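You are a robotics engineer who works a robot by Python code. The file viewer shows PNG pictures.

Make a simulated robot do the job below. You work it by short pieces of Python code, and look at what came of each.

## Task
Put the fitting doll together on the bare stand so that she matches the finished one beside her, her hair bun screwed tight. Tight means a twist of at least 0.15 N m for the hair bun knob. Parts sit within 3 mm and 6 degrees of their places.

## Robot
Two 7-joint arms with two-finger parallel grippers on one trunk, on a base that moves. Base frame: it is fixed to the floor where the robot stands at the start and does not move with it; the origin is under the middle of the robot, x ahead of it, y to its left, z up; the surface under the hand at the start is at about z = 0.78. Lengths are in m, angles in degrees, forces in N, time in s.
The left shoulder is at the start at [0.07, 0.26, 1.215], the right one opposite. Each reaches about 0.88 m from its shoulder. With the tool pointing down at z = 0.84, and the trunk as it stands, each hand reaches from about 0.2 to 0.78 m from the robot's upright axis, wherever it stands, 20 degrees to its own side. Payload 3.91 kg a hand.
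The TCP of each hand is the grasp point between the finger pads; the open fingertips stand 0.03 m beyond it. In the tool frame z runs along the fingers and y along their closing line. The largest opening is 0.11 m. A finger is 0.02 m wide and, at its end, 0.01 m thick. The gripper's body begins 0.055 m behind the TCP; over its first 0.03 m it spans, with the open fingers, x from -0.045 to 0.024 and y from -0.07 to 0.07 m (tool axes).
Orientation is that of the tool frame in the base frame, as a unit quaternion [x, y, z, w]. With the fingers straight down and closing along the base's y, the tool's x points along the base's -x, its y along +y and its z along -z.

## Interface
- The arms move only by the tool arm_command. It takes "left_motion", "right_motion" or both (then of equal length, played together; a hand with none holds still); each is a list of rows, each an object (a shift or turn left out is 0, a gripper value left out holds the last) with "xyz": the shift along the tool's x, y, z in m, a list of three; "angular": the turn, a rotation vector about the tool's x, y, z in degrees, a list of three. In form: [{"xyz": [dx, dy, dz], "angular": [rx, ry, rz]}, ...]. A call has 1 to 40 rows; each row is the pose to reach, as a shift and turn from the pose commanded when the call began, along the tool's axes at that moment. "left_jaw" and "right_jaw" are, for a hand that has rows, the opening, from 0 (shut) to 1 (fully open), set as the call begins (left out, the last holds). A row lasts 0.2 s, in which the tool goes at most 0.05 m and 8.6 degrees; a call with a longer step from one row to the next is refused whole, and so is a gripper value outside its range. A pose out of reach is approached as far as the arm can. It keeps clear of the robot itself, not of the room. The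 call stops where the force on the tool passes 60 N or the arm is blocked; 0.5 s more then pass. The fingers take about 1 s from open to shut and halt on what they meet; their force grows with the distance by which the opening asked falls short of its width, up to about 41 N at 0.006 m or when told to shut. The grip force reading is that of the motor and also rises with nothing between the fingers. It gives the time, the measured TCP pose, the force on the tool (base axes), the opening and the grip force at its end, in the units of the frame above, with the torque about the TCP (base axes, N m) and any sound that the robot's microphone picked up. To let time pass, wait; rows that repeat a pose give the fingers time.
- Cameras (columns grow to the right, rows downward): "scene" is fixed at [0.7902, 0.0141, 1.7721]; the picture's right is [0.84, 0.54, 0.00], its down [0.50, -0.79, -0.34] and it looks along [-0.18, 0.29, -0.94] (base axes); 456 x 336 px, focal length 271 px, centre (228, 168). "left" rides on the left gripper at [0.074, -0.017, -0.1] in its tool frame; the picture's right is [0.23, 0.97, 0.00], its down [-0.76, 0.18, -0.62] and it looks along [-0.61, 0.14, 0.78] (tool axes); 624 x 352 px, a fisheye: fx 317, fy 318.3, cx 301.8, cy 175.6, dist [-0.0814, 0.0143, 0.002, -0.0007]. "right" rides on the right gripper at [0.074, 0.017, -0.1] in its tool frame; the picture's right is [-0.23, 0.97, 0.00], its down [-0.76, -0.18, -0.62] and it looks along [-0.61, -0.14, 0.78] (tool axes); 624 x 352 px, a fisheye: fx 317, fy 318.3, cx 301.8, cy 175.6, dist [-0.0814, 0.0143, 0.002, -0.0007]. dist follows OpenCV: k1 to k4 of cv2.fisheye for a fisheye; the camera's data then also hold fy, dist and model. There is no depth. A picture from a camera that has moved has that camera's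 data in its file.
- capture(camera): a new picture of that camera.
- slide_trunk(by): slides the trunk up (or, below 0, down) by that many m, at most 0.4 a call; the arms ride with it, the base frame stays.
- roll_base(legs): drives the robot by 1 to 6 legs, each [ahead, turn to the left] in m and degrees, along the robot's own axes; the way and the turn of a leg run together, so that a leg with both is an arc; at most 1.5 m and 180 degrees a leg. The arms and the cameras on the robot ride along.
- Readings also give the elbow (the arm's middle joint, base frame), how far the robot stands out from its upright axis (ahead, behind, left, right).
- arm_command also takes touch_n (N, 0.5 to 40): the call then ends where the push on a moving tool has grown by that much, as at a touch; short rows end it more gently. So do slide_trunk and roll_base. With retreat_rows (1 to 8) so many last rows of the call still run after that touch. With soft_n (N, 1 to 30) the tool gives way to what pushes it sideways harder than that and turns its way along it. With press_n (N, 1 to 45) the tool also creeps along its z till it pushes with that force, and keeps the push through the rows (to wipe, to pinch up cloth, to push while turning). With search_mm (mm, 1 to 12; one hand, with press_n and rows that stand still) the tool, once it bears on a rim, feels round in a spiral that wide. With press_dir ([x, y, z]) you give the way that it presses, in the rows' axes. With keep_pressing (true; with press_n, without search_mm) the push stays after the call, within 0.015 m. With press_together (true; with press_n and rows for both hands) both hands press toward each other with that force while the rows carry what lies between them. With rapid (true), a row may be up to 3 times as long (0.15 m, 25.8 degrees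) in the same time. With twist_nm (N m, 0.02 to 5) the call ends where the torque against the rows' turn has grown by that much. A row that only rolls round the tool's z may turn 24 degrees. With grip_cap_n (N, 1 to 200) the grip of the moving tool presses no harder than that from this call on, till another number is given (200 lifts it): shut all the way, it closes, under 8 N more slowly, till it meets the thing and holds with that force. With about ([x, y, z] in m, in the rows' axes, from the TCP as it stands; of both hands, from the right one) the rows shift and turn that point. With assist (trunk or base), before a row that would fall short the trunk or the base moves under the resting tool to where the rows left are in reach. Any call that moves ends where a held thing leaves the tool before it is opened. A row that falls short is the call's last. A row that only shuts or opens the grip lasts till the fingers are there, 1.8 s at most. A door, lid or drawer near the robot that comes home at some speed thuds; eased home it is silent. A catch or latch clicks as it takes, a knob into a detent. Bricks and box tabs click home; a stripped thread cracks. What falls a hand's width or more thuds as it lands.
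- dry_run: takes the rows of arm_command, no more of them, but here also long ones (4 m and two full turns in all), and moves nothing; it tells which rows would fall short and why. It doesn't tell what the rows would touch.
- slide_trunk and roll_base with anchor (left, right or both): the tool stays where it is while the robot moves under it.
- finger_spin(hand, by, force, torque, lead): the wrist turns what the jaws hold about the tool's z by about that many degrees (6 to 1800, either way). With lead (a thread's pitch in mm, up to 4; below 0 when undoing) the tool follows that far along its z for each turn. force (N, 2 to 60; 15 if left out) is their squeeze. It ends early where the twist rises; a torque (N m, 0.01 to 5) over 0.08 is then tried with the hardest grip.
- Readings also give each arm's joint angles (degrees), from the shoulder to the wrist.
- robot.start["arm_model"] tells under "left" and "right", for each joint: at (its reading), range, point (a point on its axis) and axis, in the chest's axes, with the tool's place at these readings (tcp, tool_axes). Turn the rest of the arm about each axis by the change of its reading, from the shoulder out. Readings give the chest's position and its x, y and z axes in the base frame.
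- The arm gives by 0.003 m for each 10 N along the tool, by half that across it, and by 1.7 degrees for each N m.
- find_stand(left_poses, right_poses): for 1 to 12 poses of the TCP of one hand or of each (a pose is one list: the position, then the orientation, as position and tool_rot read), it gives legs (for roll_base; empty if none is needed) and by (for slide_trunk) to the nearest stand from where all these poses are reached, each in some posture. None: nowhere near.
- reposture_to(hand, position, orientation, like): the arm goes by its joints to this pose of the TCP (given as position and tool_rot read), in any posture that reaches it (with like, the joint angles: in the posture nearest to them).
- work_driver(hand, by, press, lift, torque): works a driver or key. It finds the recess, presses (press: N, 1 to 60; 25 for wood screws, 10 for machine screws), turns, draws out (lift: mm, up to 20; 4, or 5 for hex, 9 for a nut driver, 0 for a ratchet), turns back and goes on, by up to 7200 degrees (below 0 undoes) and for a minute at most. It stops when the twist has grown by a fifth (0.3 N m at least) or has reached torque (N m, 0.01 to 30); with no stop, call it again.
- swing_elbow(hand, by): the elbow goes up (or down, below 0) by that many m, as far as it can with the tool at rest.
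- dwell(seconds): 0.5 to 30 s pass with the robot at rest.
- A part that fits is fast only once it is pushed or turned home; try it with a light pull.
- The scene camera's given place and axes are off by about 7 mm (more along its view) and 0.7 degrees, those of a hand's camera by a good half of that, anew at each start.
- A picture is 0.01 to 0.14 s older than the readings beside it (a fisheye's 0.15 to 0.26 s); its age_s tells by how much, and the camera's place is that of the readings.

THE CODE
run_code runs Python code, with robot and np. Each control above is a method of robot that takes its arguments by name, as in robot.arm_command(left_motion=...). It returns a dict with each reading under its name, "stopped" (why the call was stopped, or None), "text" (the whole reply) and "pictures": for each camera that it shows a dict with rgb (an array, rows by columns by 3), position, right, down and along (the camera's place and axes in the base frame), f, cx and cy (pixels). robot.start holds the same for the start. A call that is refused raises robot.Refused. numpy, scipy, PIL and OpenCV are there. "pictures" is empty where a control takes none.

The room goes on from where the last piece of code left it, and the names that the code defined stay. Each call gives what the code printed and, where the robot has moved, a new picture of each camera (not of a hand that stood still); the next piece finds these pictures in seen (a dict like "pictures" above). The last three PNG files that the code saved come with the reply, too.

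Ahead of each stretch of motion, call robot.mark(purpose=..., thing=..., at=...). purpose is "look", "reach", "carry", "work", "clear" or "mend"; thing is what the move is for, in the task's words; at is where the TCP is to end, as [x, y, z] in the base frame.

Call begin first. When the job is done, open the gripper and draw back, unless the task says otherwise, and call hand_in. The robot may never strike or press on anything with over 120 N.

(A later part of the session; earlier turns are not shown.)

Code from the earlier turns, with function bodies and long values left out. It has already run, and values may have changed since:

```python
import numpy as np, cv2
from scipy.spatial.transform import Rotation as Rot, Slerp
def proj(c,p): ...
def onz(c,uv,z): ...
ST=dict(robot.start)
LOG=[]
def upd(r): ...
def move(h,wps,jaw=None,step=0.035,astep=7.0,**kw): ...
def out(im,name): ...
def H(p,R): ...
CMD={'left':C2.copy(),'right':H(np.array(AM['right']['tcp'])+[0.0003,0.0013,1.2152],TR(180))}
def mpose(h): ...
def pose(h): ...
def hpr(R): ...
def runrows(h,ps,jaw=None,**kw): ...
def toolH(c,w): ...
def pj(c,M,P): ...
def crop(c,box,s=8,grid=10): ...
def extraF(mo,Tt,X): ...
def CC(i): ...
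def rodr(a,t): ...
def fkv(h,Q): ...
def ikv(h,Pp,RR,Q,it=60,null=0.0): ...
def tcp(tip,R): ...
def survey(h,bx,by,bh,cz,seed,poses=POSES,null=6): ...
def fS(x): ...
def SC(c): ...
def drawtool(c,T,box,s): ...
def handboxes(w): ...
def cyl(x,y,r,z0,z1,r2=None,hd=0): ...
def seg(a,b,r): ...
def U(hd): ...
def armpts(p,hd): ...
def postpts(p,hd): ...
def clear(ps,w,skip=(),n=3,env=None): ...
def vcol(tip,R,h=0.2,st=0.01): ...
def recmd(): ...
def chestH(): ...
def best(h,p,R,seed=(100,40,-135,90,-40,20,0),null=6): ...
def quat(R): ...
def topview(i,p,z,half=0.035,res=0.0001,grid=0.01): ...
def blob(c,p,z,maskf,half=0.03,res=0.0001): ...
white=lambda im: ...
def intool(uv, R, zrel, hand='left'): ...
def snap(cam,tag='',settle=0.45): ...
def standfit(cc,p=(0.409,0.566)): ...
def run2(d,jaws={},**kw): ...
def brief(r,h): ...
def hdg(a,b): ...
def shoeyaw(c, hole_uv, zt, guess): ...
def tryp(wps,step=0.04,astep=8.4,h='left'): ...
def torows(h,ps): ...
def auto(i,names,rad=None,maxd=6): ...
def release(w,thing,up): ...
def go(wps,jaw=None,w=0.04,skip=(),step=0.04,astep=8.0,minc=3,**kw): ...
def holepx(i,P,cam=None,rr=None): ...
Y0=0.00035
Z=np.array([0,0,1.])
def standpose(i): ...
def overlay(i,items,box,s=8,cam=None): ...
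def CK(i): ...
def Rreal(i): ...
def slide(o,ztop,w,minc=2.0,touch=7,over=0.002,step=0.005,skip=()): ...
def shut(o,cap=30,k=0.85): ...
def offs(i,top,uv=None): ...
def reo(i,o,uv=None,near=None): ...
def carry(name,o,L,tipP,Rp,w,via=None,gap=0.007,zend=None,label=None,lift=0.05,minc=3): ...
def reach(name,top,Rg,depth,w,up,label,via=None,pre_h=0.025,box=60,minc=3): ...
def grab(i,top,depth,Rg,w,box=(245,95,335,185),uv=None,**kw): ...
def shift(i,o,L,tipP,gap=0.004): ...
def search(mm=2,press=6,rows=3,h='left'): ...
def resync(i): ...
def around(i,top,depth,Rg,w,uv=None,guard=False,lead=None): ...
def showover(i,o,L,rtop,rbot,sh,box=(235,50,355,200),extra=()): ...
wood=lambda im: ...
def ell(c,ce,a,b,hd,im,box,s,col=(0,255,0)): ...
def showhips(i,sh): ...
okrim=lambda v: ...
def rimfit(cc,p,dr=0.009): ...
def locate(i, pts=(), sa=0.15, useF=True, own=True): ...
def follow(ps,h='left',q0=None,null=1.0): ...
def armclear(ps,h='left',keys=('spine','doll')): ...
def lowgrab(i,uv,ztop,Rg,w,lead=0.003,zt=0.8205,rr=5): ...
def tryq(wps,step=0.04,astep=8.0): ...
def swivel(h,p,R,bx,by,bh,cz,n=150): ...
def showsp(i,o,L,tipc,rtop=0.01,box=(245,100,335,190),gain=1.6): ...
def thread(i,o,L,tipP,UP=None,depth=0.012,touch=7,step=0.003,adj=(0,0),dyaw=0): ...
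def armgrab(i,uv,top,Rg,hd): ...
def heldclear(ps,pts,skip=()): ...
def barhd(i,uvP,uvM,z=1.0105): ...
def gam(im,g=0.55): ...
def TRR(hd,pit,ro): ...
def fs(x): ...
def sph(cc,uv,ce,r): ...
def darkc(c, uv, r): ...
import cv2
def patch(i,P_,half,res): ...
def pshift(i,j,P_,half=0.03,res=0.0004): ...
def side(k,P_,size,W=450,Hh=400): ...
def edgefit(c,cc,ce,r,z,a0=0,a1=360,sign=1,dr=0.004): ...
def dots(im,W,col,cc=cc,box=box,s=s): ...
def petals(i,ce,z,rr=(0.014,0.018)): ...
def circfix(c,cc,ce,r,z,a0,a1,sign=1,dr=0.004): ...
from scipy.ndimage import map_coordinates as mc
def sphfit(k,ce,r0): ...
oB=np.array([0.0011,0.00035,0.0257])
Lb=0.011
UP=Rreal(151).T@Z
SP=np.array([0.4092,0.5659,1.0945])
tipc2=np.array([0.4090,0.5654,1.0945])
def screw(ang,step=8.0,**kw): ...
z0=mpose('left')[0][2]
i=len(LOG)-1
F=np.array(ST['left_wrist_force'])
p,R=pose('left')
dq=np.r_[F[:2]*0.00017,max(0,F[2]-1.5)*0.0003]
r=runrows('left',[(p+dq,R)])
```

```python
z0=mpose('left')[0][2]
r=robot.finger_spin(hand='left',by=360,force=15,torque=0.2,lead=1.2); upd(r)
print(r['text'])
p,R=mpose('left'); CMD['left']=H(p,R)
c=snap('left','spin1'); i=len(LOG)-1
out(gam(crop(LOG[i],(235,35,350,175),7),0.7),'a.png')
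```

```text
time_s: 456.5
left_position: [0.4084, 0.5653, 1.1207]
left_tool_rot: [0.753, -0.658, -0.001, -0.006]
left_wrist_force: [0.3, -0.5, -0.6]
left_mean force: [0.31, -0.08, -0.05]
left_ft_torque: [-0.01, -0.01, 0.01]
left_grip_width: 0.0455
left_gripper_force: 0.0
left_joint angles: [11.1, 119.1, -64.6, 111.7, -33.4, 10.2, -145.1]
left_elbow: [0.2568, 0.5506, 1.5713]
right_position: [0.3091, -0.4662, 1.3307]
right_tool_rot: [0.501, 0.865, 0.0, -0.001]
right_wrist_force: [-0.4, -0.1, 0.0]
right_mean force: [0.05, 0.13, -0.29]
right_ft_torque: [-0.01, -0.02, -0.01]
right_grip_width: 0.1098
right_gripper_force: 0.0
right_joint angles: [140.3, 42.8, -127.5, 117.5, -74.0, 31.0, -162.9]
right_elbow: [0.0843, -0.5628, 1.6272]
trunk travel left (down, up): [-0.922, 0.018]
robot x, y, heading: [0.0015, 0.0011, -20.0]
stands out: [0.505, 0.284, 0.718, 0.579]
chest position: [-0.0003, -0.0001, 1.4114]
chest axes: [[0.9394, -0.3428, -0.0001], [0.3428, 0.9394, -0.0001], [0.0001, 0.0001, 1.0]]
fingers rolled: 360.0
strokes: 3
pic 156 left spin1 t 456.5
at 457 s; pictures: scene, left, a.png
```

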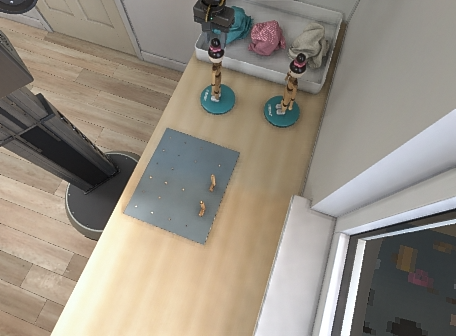

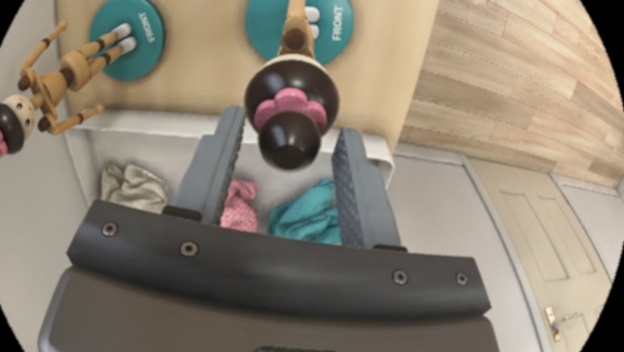

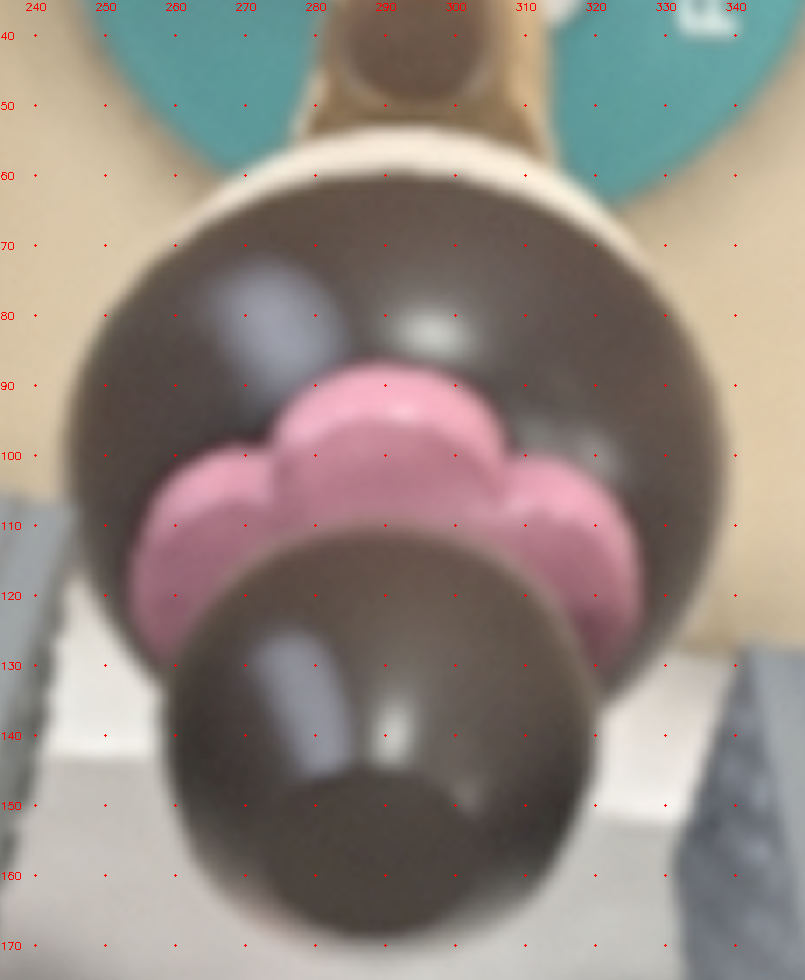

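```python
def yedge(k,x0,x1,y0,y1,ch=None,sign=1):
    im=LOG[k]['rgb'].astype(float); im=im.mean(2) if ch is None else im[...,0]-im[...,1]
    ys=np.arange(y0,y1,0.05); xs=np.arange(x0,x1,0.5); v=mc(im,np.meshgrid(ys,xs,indexing='ij'),order=3).mean(1); g=sign*np.gradient(v); g=np.clip(g-0.4*g.max(),0,None); return round(float((g*ys).sum()/g.sum()),2)
res={}
for k,dy,dx in ((155,0,0),(156,4.5,-2)):
    res[k]=dict(hair=yedge(k,289+dx,297+dx,52+dy,59+dy,None,-1),flower=yedge(k,290+dx,295+dx,78+dy,87+dy,1,1),bunfront=yedge(k,288+dx,294+dx,101+dy,110+dy,1,-1),bunrear=yedge(k,288+dx,294+dx,160+dy,171+dy,None,1),flat=yedge(k,286+dx,289+dx,137+dy,144+dy,None,-1))
    print(k,res[k])
print({n:round(res[156][n]-res[155][n],2) for n in res[155]})
for k in (154,155,156):
    hdk=hpr(Rreal(k))[0]; dzk=LOG[k]['cmd'][2,3]-toolH(LOG[k],(1,1,0.5))[2,3]
    ax,e=circfix(LOG[k],CK(k),SP,0.028,1.055+dzk,hdk-80,hdk+80,dr=0.003); C0,d,rr_=sphfit(k,LOG[k]['cmd'][:3,3]+Rreal(k)@oB,0.015)
    t=((ax-C0[:2])@d[:2])/(d[:2]@d[:2]); print(k,ax,e,(C0+t*d-Z*dzk).round(4),round(dzk,4))
```

```text
155 {'hair': 54.77, 'flower': 82.63, 'bunfront': 104.35, 'bunrear': 166.19, 'flat': 139.45}
156 {'hair': 59.29, 'flower': 87.32, 'bunfront': 109.39, 'bunrear': 169.91, 'flat': 144.17}
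{'hair': 4.52, 'flower': 4.69, 'bunfront': 5.04, 'bunrear': 3.72, 'flat': 4.72}
154 [0.4096 0.5654] 0.24 [0.4093 0.5658 1.0972] 0.0003
155 [0.409  0.5666] 0.12 [0.4082 0.5663 1.0963] -0.0
156 [0.4088 0.5671] 0.09 [0.4084 0.567  1.0938] 0.0006
at 457 s; pictures: none, as the robot has not moved
```

```python
r=robot.finger_spin(hand='left',by=720,force=15,torque=0.2,lead=0.8); upd(r)
print('\n'.join(l for l in r['text'].split('\n') if not l.startswith(('right','chest','stands','robot','trunk'))))
p,R=mpose('left'); CMD['left']=H(p,R)
c=snap('left','spin2'); i=len(LOG)-1
out(gam(crop(LOG[i],(235,35,350,175),7),0.7),'a.png')
```

```text
time_s: 506.4
left_position: [0.4091, 0.5662, 1.1184]
left_tool_rot: [0.751, -0.66, 0.003, -0.005]
left_wrist_force: [0.3, -1.1, -0.6]
left_mean force: [-0.29, -0.39, 0.15]
left_ft_torque: [-0.01, 0.05, 0.02]
left_grip_width: 0.0455
left_gripper_force: 0.0
left_joint angles: [2.4, 121.1, -63.8, 111.7, -24.7, 11.2, -143.4]
left_elbow: [0.2772, 0.5356, 1.5843]
fingers rolled: 720.0
strokes: 5
pic 157 left spin2 t 506.4
at 506 s; pictures: scene, a.png
```

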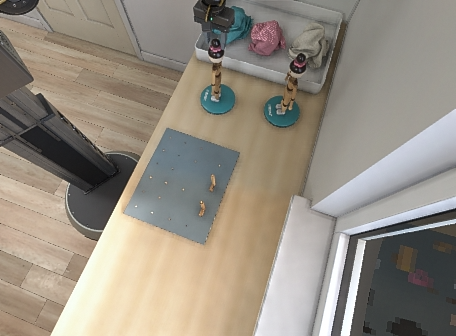

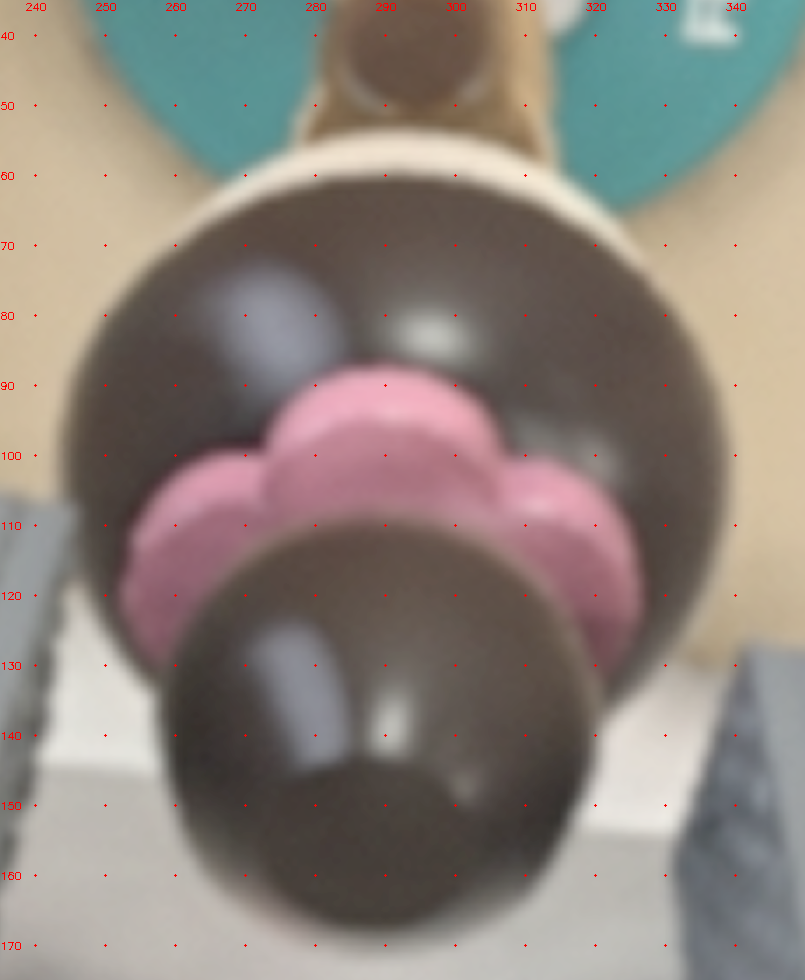

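```python
def edges(k,dy=4.5,dx=-2): return dict(hair=yedge(k,289+dx,297+dx,52+dy,59+dy,None,-1),flower=yedge(k,290+dx,295+dx,78+dy,87+dy,1,1),bunfront=yedge(k,288+dx,294+dx,99+dy,110+dy,1,-1),flat=yedge(k,286+dx,289+dx,134+dy,144+dy,None,-1))
print(edges(156),edges(157))
r=robot.finger_spin(hand='left',by=720,force=15,torque=0.2,lead=0.6); upd(r)
print('\n'.join(l for l in r['text'].split('\n') if not l.startswith(('right','chest','stands','robot','trunk'))))
p,R=mpose('left'); CMD['left']=H(p,R)
c=snap('left','spin3'); i=len(LOG)-1
out(gam(crop(LOG[i],(235,5,360,175),6),0.7),'a.png')
```

```text
{'hair': 59.29, 'flower': 87.32, 'bunfront': 109.39, 'flat': 144.17} {'hair': 59.67, 'flower': 87.57, 'bunfront': 108.06, 'flat': 142.76}
time_s: 545.0
left_position: [0.4092, 0.5668, 1.1184]
left_tool_rot: [1.0, 0.006, 0.007, 0.001]
left_wrist_force: [0.9, 0.1, 0.5]
left_mean force: [-0.09, -0.2, 0.28]
left_ft_torque: [0.01, -0.03, 0.0]
left_grip_width: 0.0454
left_gripper_force: 0.0
left_joint angles: [11.0, 119.0, -65.4, 111.3, -32.0, 10.6, -62.3]
left_elbow: [0.2584, 0.5512, 1.5708]
fingers rolled: 270.0
strokes: 4
stopped: the twist at the wrist rose to the torque asked for
pic 158 left spin3 t 545.0
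at 545 s; pictures: scene, left, a.png
```

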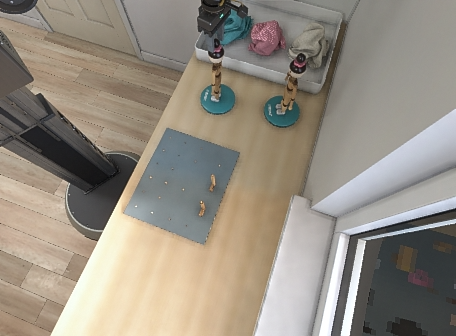

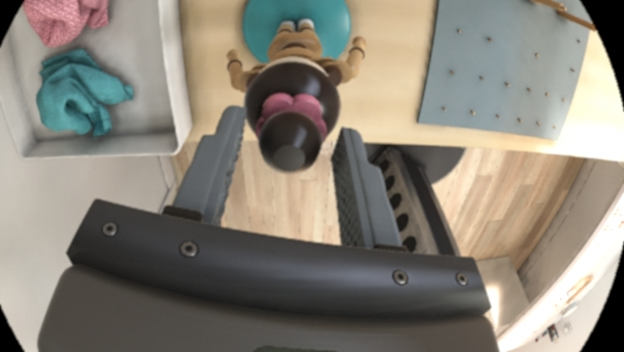

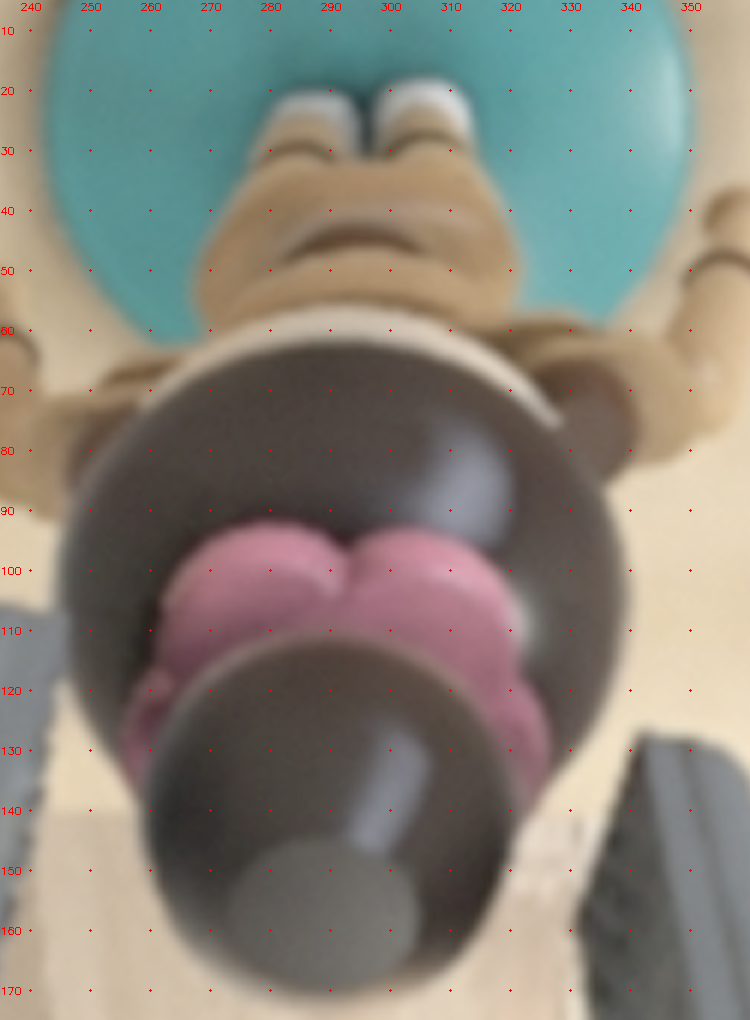

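```python
print(hpr(Rreal(158)))
out(np.hstack([topview(158,np.r_[SP[:2],1.012],1.012,0.06,0.0002),topview(158,np.r_[SP[:2],1.082],1.082,0.03,0.0001)]),'a.png')
out(np.hstack([topview(154,np.r_[SP[:2],1.012],1.012,0.06,0.0002),topview(154,np.r_[SP[:2],1.082],1.082,0.03,0.0001)]),'b.png')
out(np.hstack([topview(158,np.r_[SP[:2],0.80],0.80,0.08,0.0003),topview(154,np.r_[SP[:2],0.80],0.80,0.08,0.0003)]),'c.png')
```

```text
(np.float64(0.7182894353995877), np.float64(0.7962676380098115), np.float64(0.11040109055379689))
Traceback (most recent call last):
  File "code218", line 2, in <module>
    out(np.hstack([topview(158,np.r_[SP[:2],1.012],1.012,0.06,0.0002),topview(158,np.r_[SP[:2],1.082],1.082,0.03,0.0001)]),'a.png')
        ~~~~~~~~~^^^^^^^^^^^^^^^^^^^^^^^^^^^^^^^^^^^^^^^^^^^^^^^^^^^^^^^^^^^^^^^^^^^^^^^^^^^^^^^^^^^^^^^^^^^^^^^^^^^^^^^^^
ValueError: all the input array dimensions except for the concatenation axis must match exactly, but along dimension 0, the array at index 0 has size 600 and the array at index 1 has size 601
at 545 s; pictures: none, as the robot has not moved
```

```python
def hs(L): h=min(x.shape[0] for x in L); return np.hstack([x[:h] for x in L])
out(hs([topview(158,np.r_[SP[:2],1.012],1.012,0.06,0.0002),topview(158,np.r_[SP[:2],1.082],1.082,0.03,0.0001)]),'a.png')
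out(hs([topview(154,np.r_[SP[:2],1.012],1.012,0.06,0.0002),topview(154,np.r_[SP[:2],1.082],1.082,0.03,0.0001)]),'b.png')
out(hs([topview(158,np.r_[SP[:2],0.80],0.80,0.08,0.0003),topview(154,np.r_[SP[:2],0.80],0.80,0.08,0.0003)]),'c.png')
```

```text
at 545 s; pictures: a.png, b.png, c.png
```

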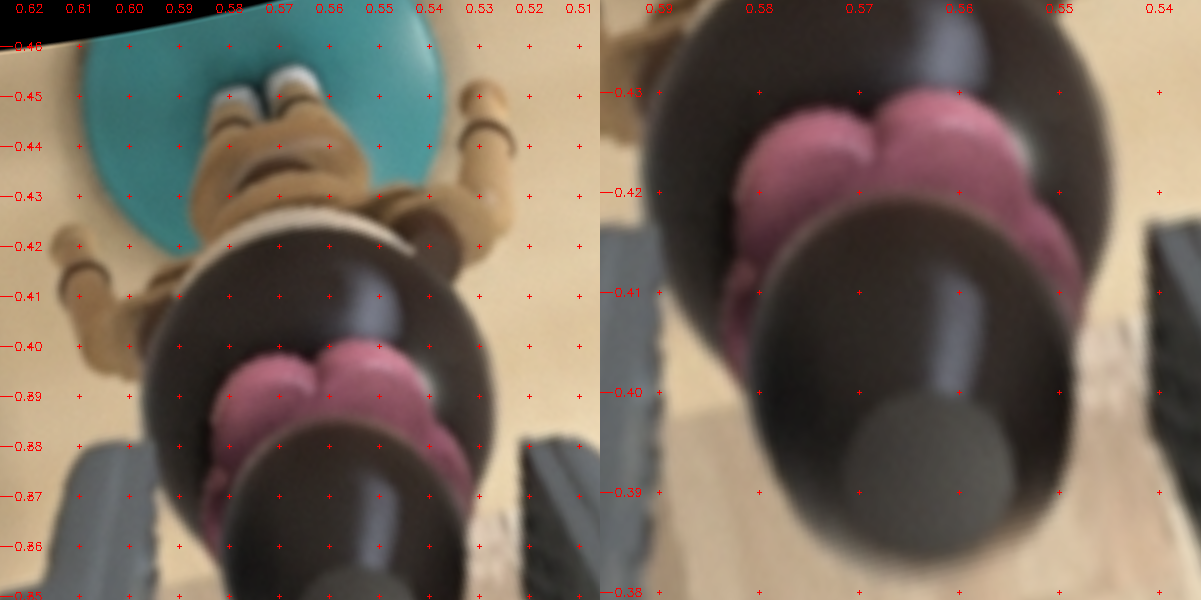

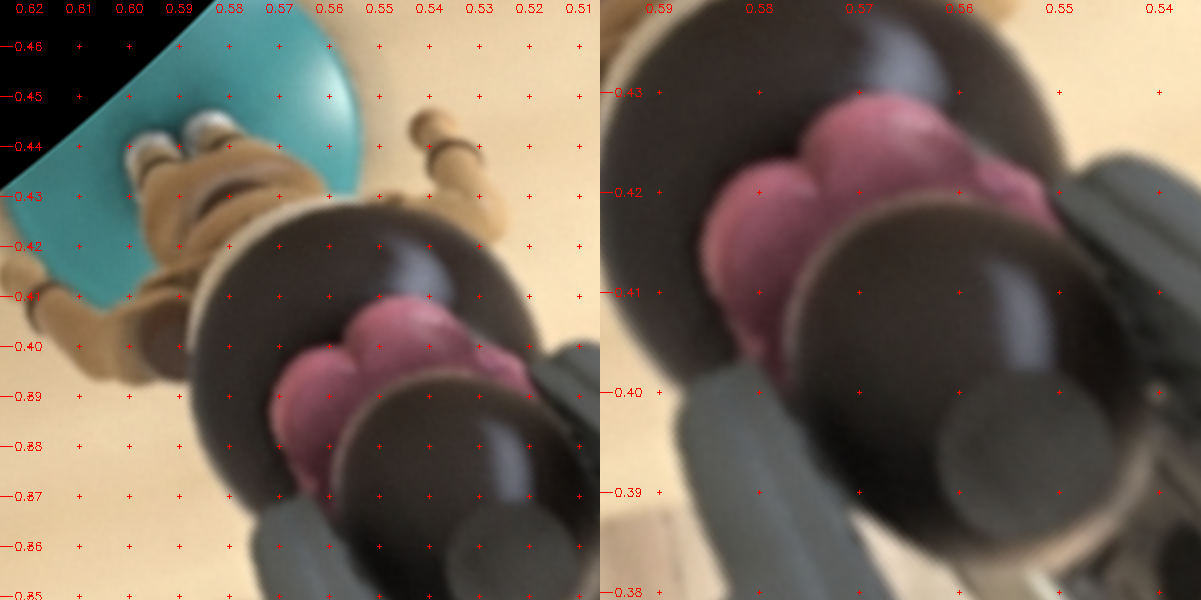

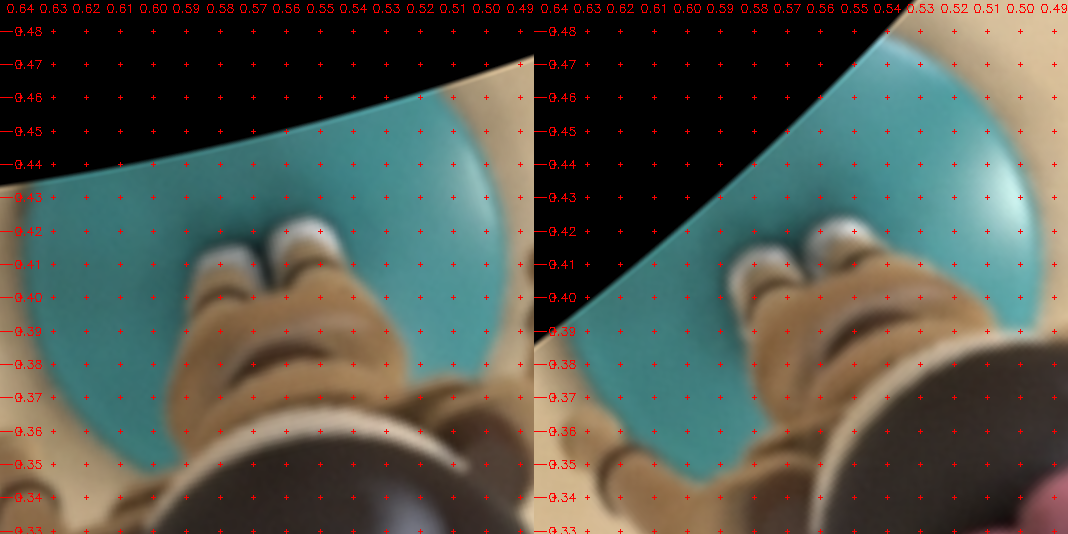

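```python
p0,R0=pose('left')
def rollrows(ang,step=24): 
    n=int(np.ceil(abs(ang)/step)); return [{'angular':[0,0,ang*k/n]} for k in range(1,n+1)]
for ang in (-140,-155,-170):
    print(ang,robot.dry_run(left_motion=rollrows(ang))['text'][:200])
print(hpr(R0))
```

```text
-140 every row is in reach
-155 every row is in reach
-170 every row is in reach
(np.float64(0.6867060893989736), np.float64(0.8014105762730814), np.float64(0.11939422301739144))
at 545 s; pictures: scene
```

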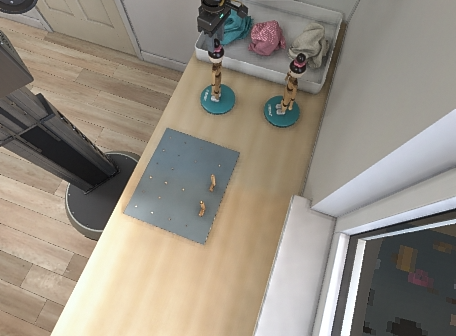

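```python
def rollpath(ang,lift=0.0,step=22,ease=True):
    p,R=pose('left'); q=p+Z*lift; n=int(np.ceil(abs(ang)/step)); ps=[(q,R)] if lift else []
    ps+=[(q,R@Rot.from_euler('z',ang*k/n,degrees=True).as_matrix()) for k in range(1,n+1)]
    return ps+([ps[-1]] if ease else [])
robot.mark(purpose='look',thing="doll's face",at=(p0+Z*0.005).tolist())
r=runrows('left',rollpath(-165,0.005))
c=snap('left','face check',settle=0.6); i=len(LOG)-1
out(gam(crop(LOG[i],(235,5,360,175),6),0.8),'a.png')
```

```text
left t 547.3 ok p [0.4101, 0.5645, 1.1238] d_mm [0.9, -2.3, 0.4] hpr 165.9 -0.9 0.1 F [-0.8, 0.1, -0.3] T [-0.01, -0.01, -0.04] w 0.0454 gf 0.1 q [30, 116, -70, 111, -48, 9, 99]
pic 159 left face check t 547.3
at 547 s; pictures: scene, left, a.png
```

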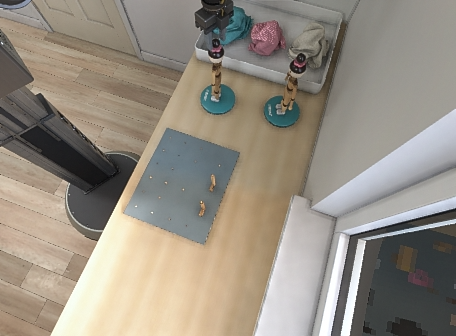

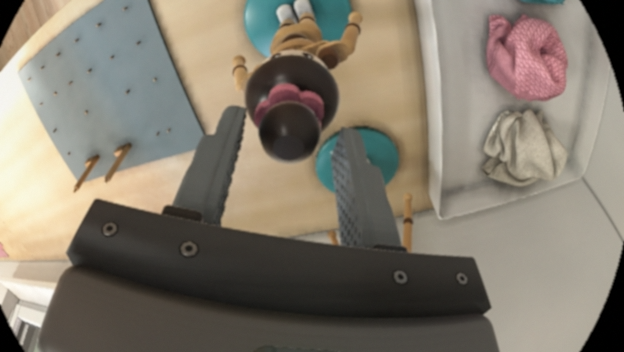

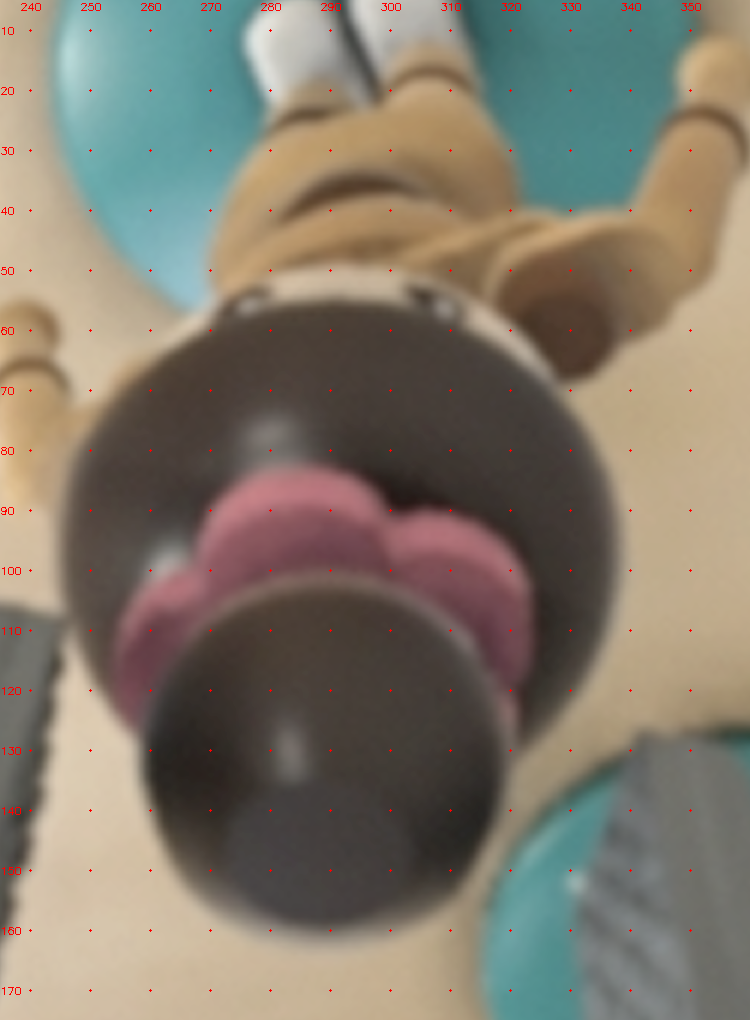

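```python
def axisfit(k):
    hdk=hpr(Rreal(k))[0]; dzk=LOG[k]['cmd'][2,3]-toolH(LOG[k],(1,1,0.5))[2,3]
    ax,e=circfix(LOG[k],CK(k),SP,0.028,1.055+dzk,hdk-80,hdk+80,dr=0.003); return ax,dzk,e
def az(k,uv,z,ax): v=onz(CK(k),uv,z)[:2]-ax; return round(float(np.degrees(np.arctan2(v[1],v[0]))%360),1),round(float(np.linalg.norm(v)*1000),1)
ax,dzk,e=axisfit(159); print(ax,dzk,e,hpr(Rreal(159)))
for uv in ((275.5,55.5),(307.5,55.3)): print(az(159,uv,1.0432+0.001+dzk,ax))
print('notches',az(159,(300,94.5),1.0825+dzk,ax),az(159,(268.8,101.5),1.0825+dzk,ax))
out(hs([topview(159,np.r_[ax,1.044],1.044,0.035,0.0001),topview(159,np.r_[ax,1.0825],1.0825,0.028,0.00008)]),'a.png')
```

```text
[0.4095 0.5662] -0.0002141607122345679 0.26 (np.float64(165.88874362865337), np.float64(-0.8492952948052938), np.float64(0.11842889185413158))
(199.8, 26.0)
(157.0, 26.0)
notches (159.6, 16.5) (219.5, 15.7)
at 547 s; pictures: a.png
```

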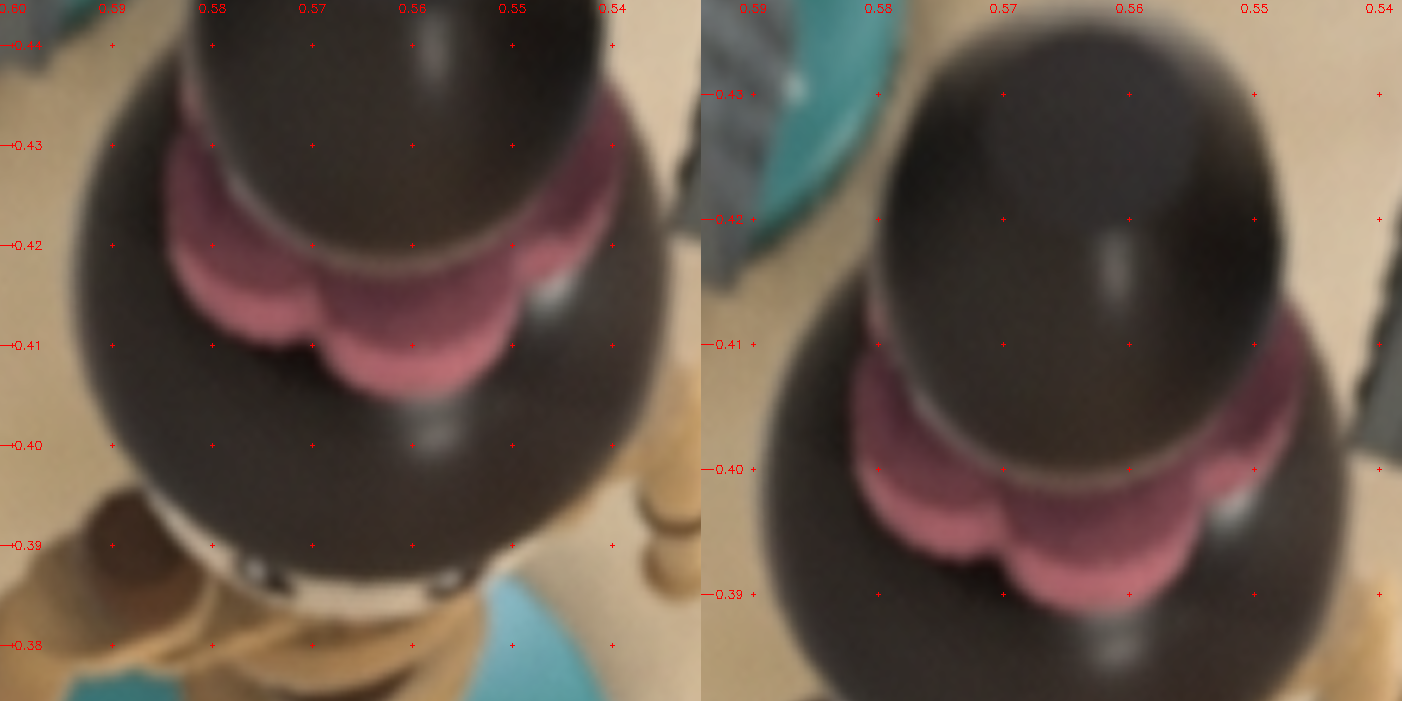

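```python
p,R=pose('left'); Rr=Rreal(159); D=Rot.from_rotvec(np.cross(Rr[:,2],-Z)).as_matrix(); Rv=D@R
q=np.r_[ax,1.1192]-Y0*Rv[:,1]
robot.mark(purpose='mend',thing='hair bun',at=q.tolist())
r=move('left',[(q+Z*0.001,Rv),(q,Rv)],jaw=0.038/0.11)
r=runrows('left',[(q,Rv)]*2,jaw=0,grip_cap_n=30)
c=snap('left','regrip bun'); i=len(LOG)-1; print(axisfit(i),ST['left_wrist_force'],ST['left_ft_torque'])
out(gam(crop(LOG[i],(235,30,360,175),6),0.8),'a.png')
```

```text
left t 548.0 ok p [0.4101, 0.5639, 1.1182] d_mm [0.7, -2.0, -1.0] hpr 165.6 0.2 -0.0 F [1.3, -0.8, -0.9] T [-0.03, 0.0, 0.03] w 0.0374 gf 0.0 q [29, 115, -69, 110, -49, 9, 99]
left t 549.3 ok p [0.4099, 0.5655, 1.1196] d_mm [0.5, -0.4, 0.4] hpr 165.6 0.2 -0.0 F [-0.6, -0.3, 1.1] T [-0.04, 0.0, 0.02] w 0.0286 gf 24.5 q [29, 115, -69, 110, -48, 9, 99]
pic 160 left regrip bun t 549.3
(array([0.4099, 0.5659]), np.float64(-0.00017094268623285558), np.float64(0.22)) [-0.6, -0.3, 1.1] [-0.04, 0.0, 0.02]
at 549 s; pictures: scene, left, a.png
```

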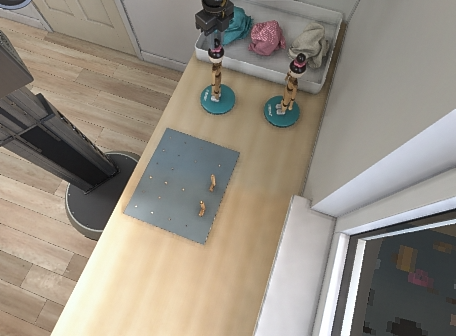

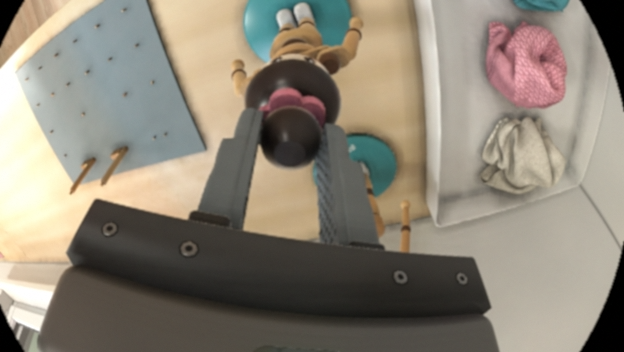

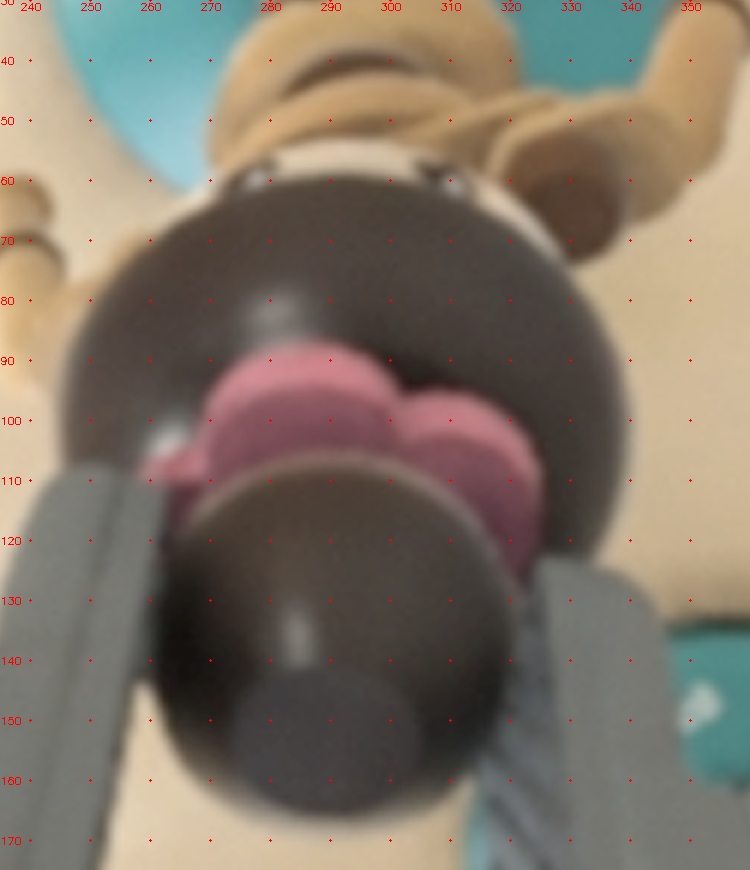

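```python
def turn(ang,step=4.0,**kw):
    p,R=pose('left'); n=int(np.ceil(abs(ang)/step)); ps=[(p,R@Rot.from_euler('z',ang*k/n,degrees=True).as_matrix()) for k in range(1,n+1)]
    return runrows('left',ps,**kw)
ims=[]
for a in (-10,-12,-14):
    r=turn(a); c=snap('left','slacken',settle=0.3); print('   T',ST['left_ft_torque'],hpr(Rreal(len(LOG)-1))[0].round(1))
    k=len(LOG)-1; axk,dzk,e=axisfit(k); ims.append(topview(k,np.r_[axk-[0.012,0],1.044],1.044+dzk,0.024,0.00012))
out(hs(ims),'a.png'); i=len(LOG)-1
out(gam(crop(LOG[i],(235,30,360,175),6),0.8),'b.png')
```

```text
left t 550.9 ok p [0.4099, 0.5657, 1.1197] d_mm [0.5, -0.2, 0.5] hpr 175.6 0.1 -0.0 F [0.7, 0.9, -0.5] T [0.01, -0.02, -0.05] w 0.0285 gf 24.1 q [30, 115, -69, 110, -49, 9, 109]
pic 161 left slacken t 550.9
   T [0.01, -0.02, -0.05] 175.7
left t 552.0 ok p [0.4096, 0.5658, 1.1197] d_mm [0.2, -0.1, 0.5] hpr -172.7 0.1 0.2 F [1.3, 0.6, -0.5] T [0.01, 0.0, -0.05] w 0.0285 gf 24.0 q [31, 115, -70, 110, -50, 8, 120]
pic 162 left slacken t 552.0
   T [0.01, 0.0, -0.05] -172.6
left t 553.3 ok p [0.41, 0.5633, 1.1197] d_mm [0.6, -2.6, 0.5] hpr -158.3 0.1 -0.1 F [-1.4, -0.1, 0.5] T [-0.04, 0.08, -0.07] w 0.0285 gf 24.0 q [33, 114, -70, 110, -51, 8, 135]
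pic 163 left slacken t 553.3
   T [-0.04, 0.08, -0.07] -158.2
at 553 s; pictures: scene, left, a.png, b.png
```

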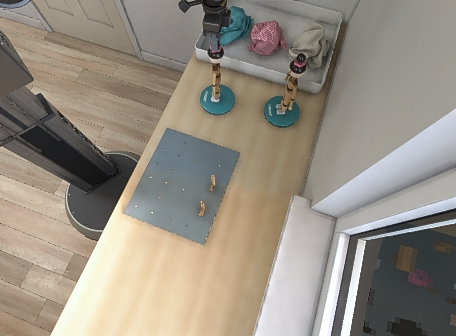

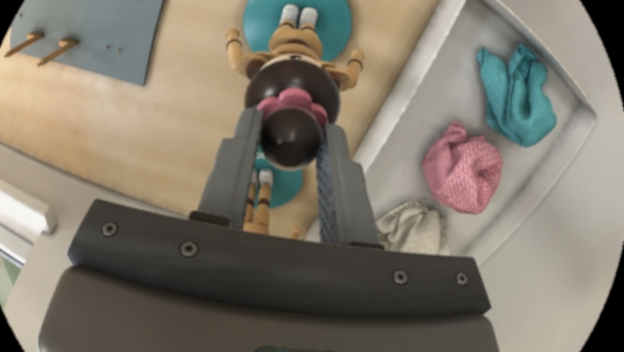

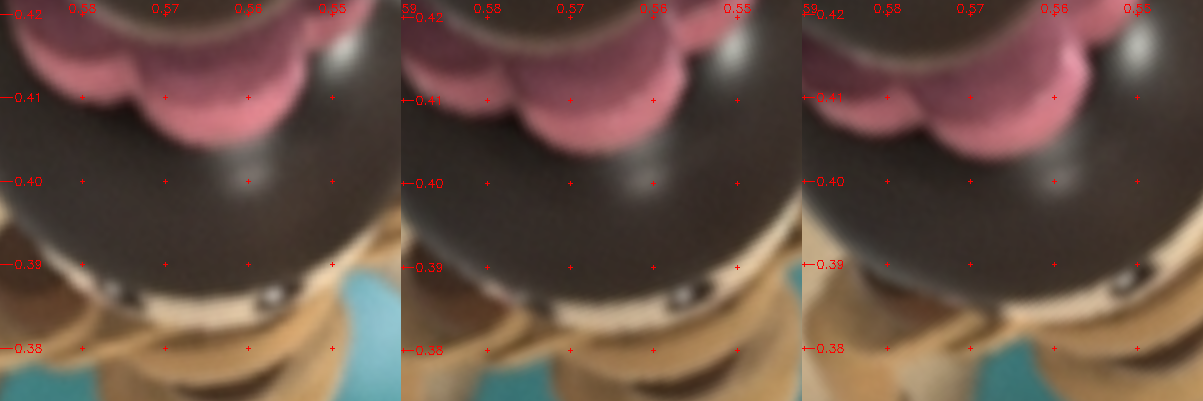

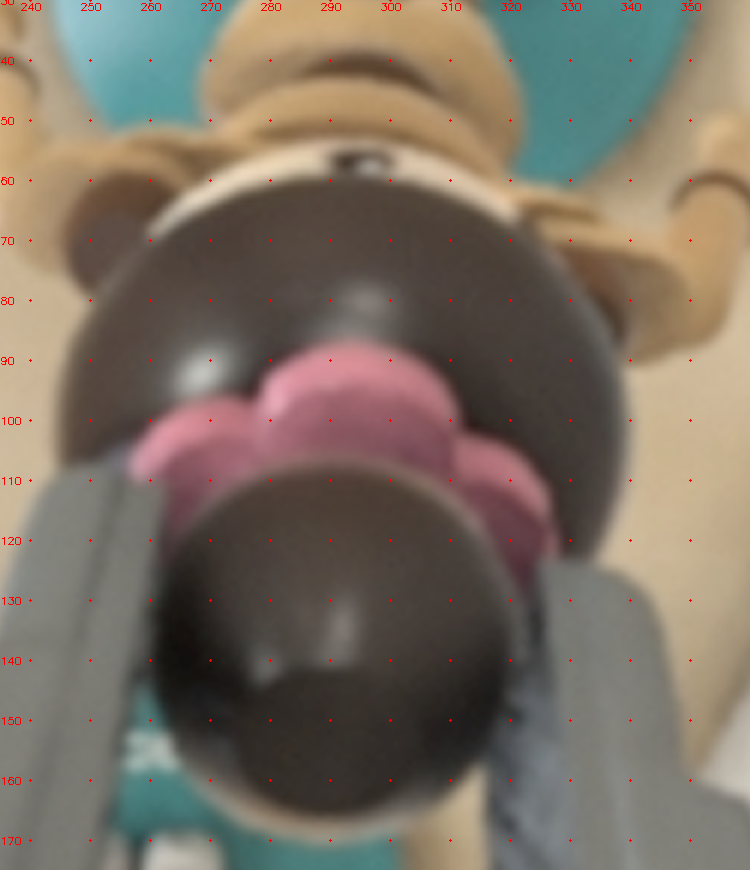

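```python
def ring(k,r,z,A):
    axk,dzk,e=axisfit(k); uv=proj(CK(k),np.array([np.r_[axk,z+dzk]+r*U(a) for a in A])); im=LOG[k]['rgb'].astype(float)
    return np.stack([mc(im[...,ch],[uv[:,1],uv[:,0]],order=3) for ch in range(3)],1)
def strip(k,A,rz):
    axk,dzk,e=axisfit(k); W=np.array([[np.r_[axk,z+dzk]+r*U(a) for a in A] for r,z in rz]); q=proj(CK(k),W.reshape(-1,3)).reshape(len(rz),len(A),2).astype(np.float32)
    im=gam(cv2.remap(LOG[k]['rgb'],q[...,0],q[...,1],cv2.INTER_CUBIC),0.8).copy()
    for a in range(int(A[0]),int(A[-1]),10):
        x=int((a-A[0])/(A[1]-A[0])); cv2.line(im,(x,0),(x,8),(255,0,0),1); cv2.putText(im,str(a),(x-12,20),0,0.4,(255,0,0),1)
    return im
A=np.arange(130,270,0.125)
rzH=[(np.sqrt(0.0262**2-z*z),1.0432+z) for z in np.arange(0.006,-0.008,-0.00022)]
rzF=[(r,1.0822) for r in np.arange(0.013,0.024,0.00015)]
out(np.vstack([strip(k,A,rzH) for k in (159,160,161,162,163)]+[strip(k,A,rzF) for k in (159,160,161,162,163)]),'a.png')
```

```text
at 553 s; pictures: a.png
```

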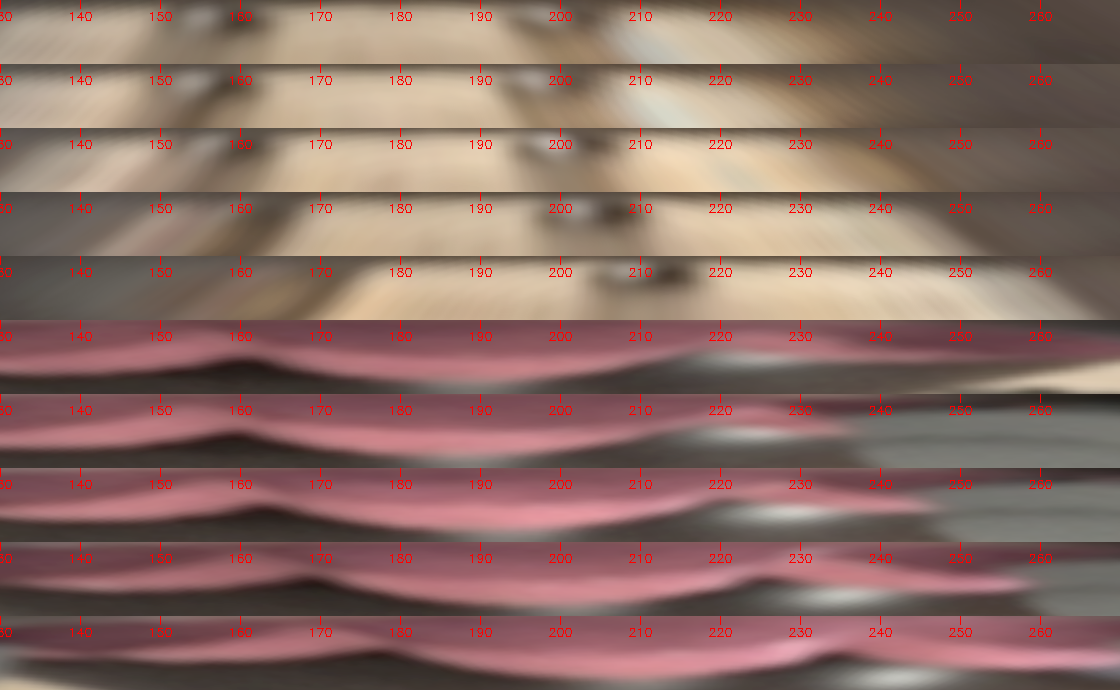

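```python
p,R=pose('left'); ax,dzk,e=axisfit(163); print(ax,p)
hreal=hpr(Rreal(163))[0]%360
Rf=Rot.from_euler('z',188-hreal,degrees=True).as_matrix()@R
# which side has the single petal
yh=(188-90)%360; side_=1 if abs((206-yh+36)%72-36)<18 else -1; print('petal on +y' if side_>0 else 'petal on -y')
q=np.r_[ax,1.1087]-(Y0-side_*0.00095)*Rf[:,1]
robot.mark(purpose='mend',thing='flower and head',at=q.tolist())
r=runrows('left',[(p,R)],jaw=0.047/0.11)
r=move('left',[(q+Z*0.004,Rf,0.004),(q+Z*0.001,Rf),(q,Rf)])
c=snap('left','around flower'); i=len(LOG)-1; ax,dzk,e=axisfit(i); print(ax,dzk,'axis in tool',(Rreal(i).T@(np.r_[ax,1.078+dzk]-q)*1000).round(1))
out(gam(crop(LOG[i],(225,30,360,185),6),0.8),'b.png')
```

```text
[0.4097 0.5662] [0.40941348 0.56586086 1.11920018]
petal on -y
left t 554.7 ok p [0.4092, 0.5655, 1.1193] d_mm [-0.2, -0.4, 0.1] hpr -158.3 0.1 -0.1 F [-0.3, -0.2, 1.1] T [-0.01, -0.01, -0.01] w 0.0468 gf 0.0 q [33, 114, -70, 110, -51, 8, 134]
left t 555.7 ok p [0.4095, 0.5634, 1.1078] d_mm [-0.4, -1.5, -0.9] hpr -172.1 0.2 0.0 F [0.4, -0.3, 0.0] T [0.03, -0.01, 0.01] w 0.0468 gf 0.1 q [31, 113, -71, 110, -49, 7, 121]
pic 164 left around flower t 555.7
[0.41   0.5645] 0.000602935862194176 axis in tool [-0.1 -0.4 30.1]
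at 556 s; pictures: scene, left, b.png
```

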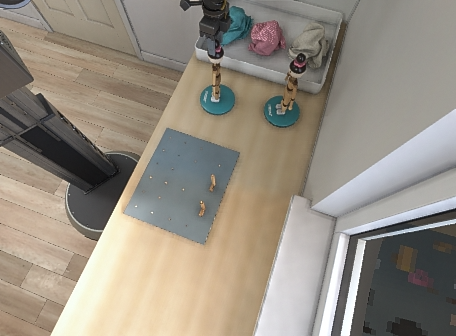

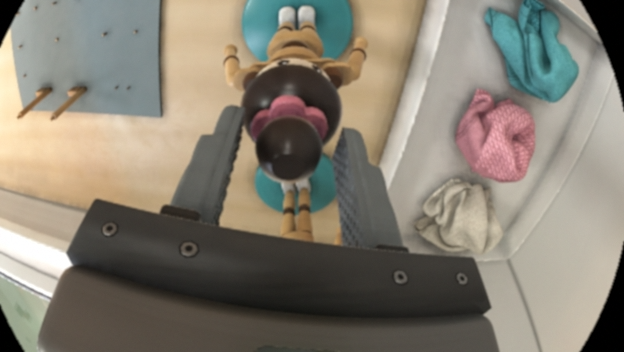

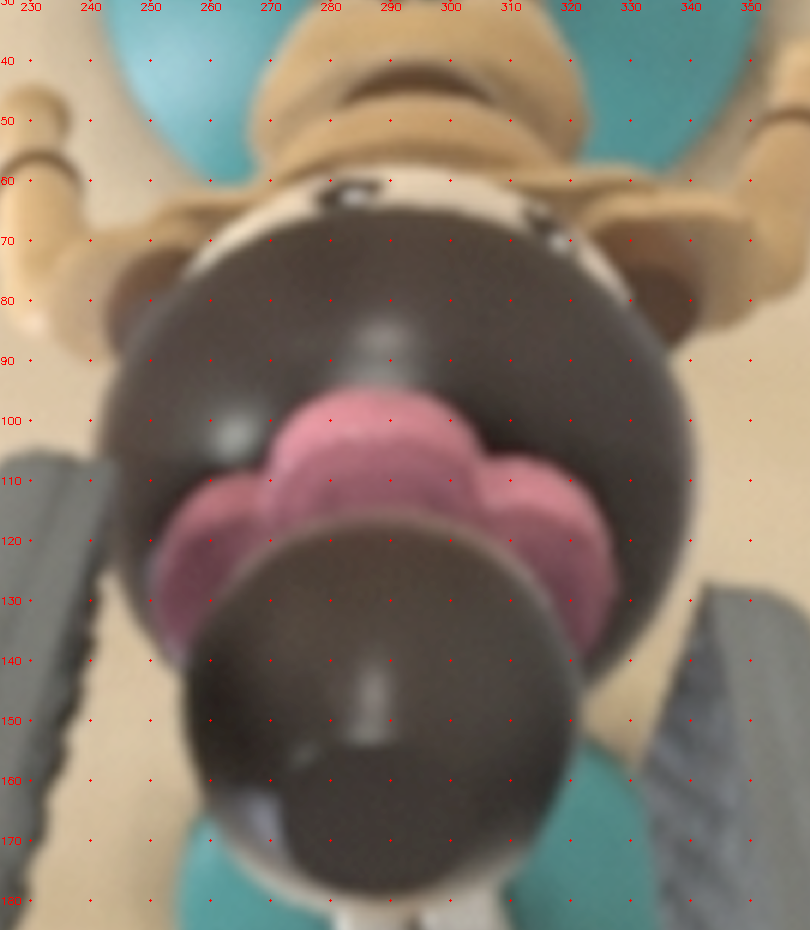

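```python
p,R=pose('left'); q=p-R[:,1]*0.0015
r=runrows('left',[(q,R)]*2,jaw=0,grip_cap_n=28)
def turnabout(ang,a,step=4.0,pre=(),post=(),**kw):
    p,R=pose('left'); ps=list(pre); p=ps[-1][0] if ps else p; c_=p+R@np.r_[a,0]; n=int(np.ceil(abs(ang)/step))
    for k in range(1,n+1):
        D=Rot.from_rotvec(R[:,2]*np.radians(ang*k/n)).as_matrix(); ps.append((c_+D@(p-c_),D@R))
    pe,Re=ps[-1]; ps+=[(pe+d_,Re) for d_ in post]
    return runrows('left',ps,**kw)
assert 0.033<ST['left_grip_width']<0.037
r=turnabout(-27.5,(0,0.0013),pre=[(q-Z*0.0025,R)],post=[Z*0])
c=snap('left','flower turned'); i=len(LOG)-1; print(ST['left_ft_torque'],ST['left_wrist_force'])
A=np.arange(150,290,0.125)
out(np.vstack([strip(k,A,rzH) for k in (164,i)]+[strip(k,A,rzF) for k in (164,i)]),'a.png')
out(gam(crop(LOG[i],(225,30,360,185),6),0.8),'b.png')
```

```text
left t 556.7 ok p [0.4112, 0.5632, 1.1097] d_mm [1.1, -0.2, 1.0] hpr -172.1 0.1 0.0 F [0.1, 2.5, 0.1] T [0.04, 0.0, 0.02] w 0.0348 gf 25.2 q [31, 113, -71, 110, -49, 7, 121]
left t 558.9 ok p [0.4091, 0.5622, 1.106] d_mm [-1.6, -1.5, -0.2] hpr -145.0 0.2 0.2 F [-0.4, 0.3, 3.6] T [-0.03, 0.08, -0.18] w 0.0337 gf 23.5 q [34, 113, -72, 110, -51, 7, 148]
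pic 165 left flower turned t 558.9
[-0.03, 0.08, -0.18] [-0.4, 0.3, 3.6]
at 559 s; pictures: scene, left, a.png, b.png
```

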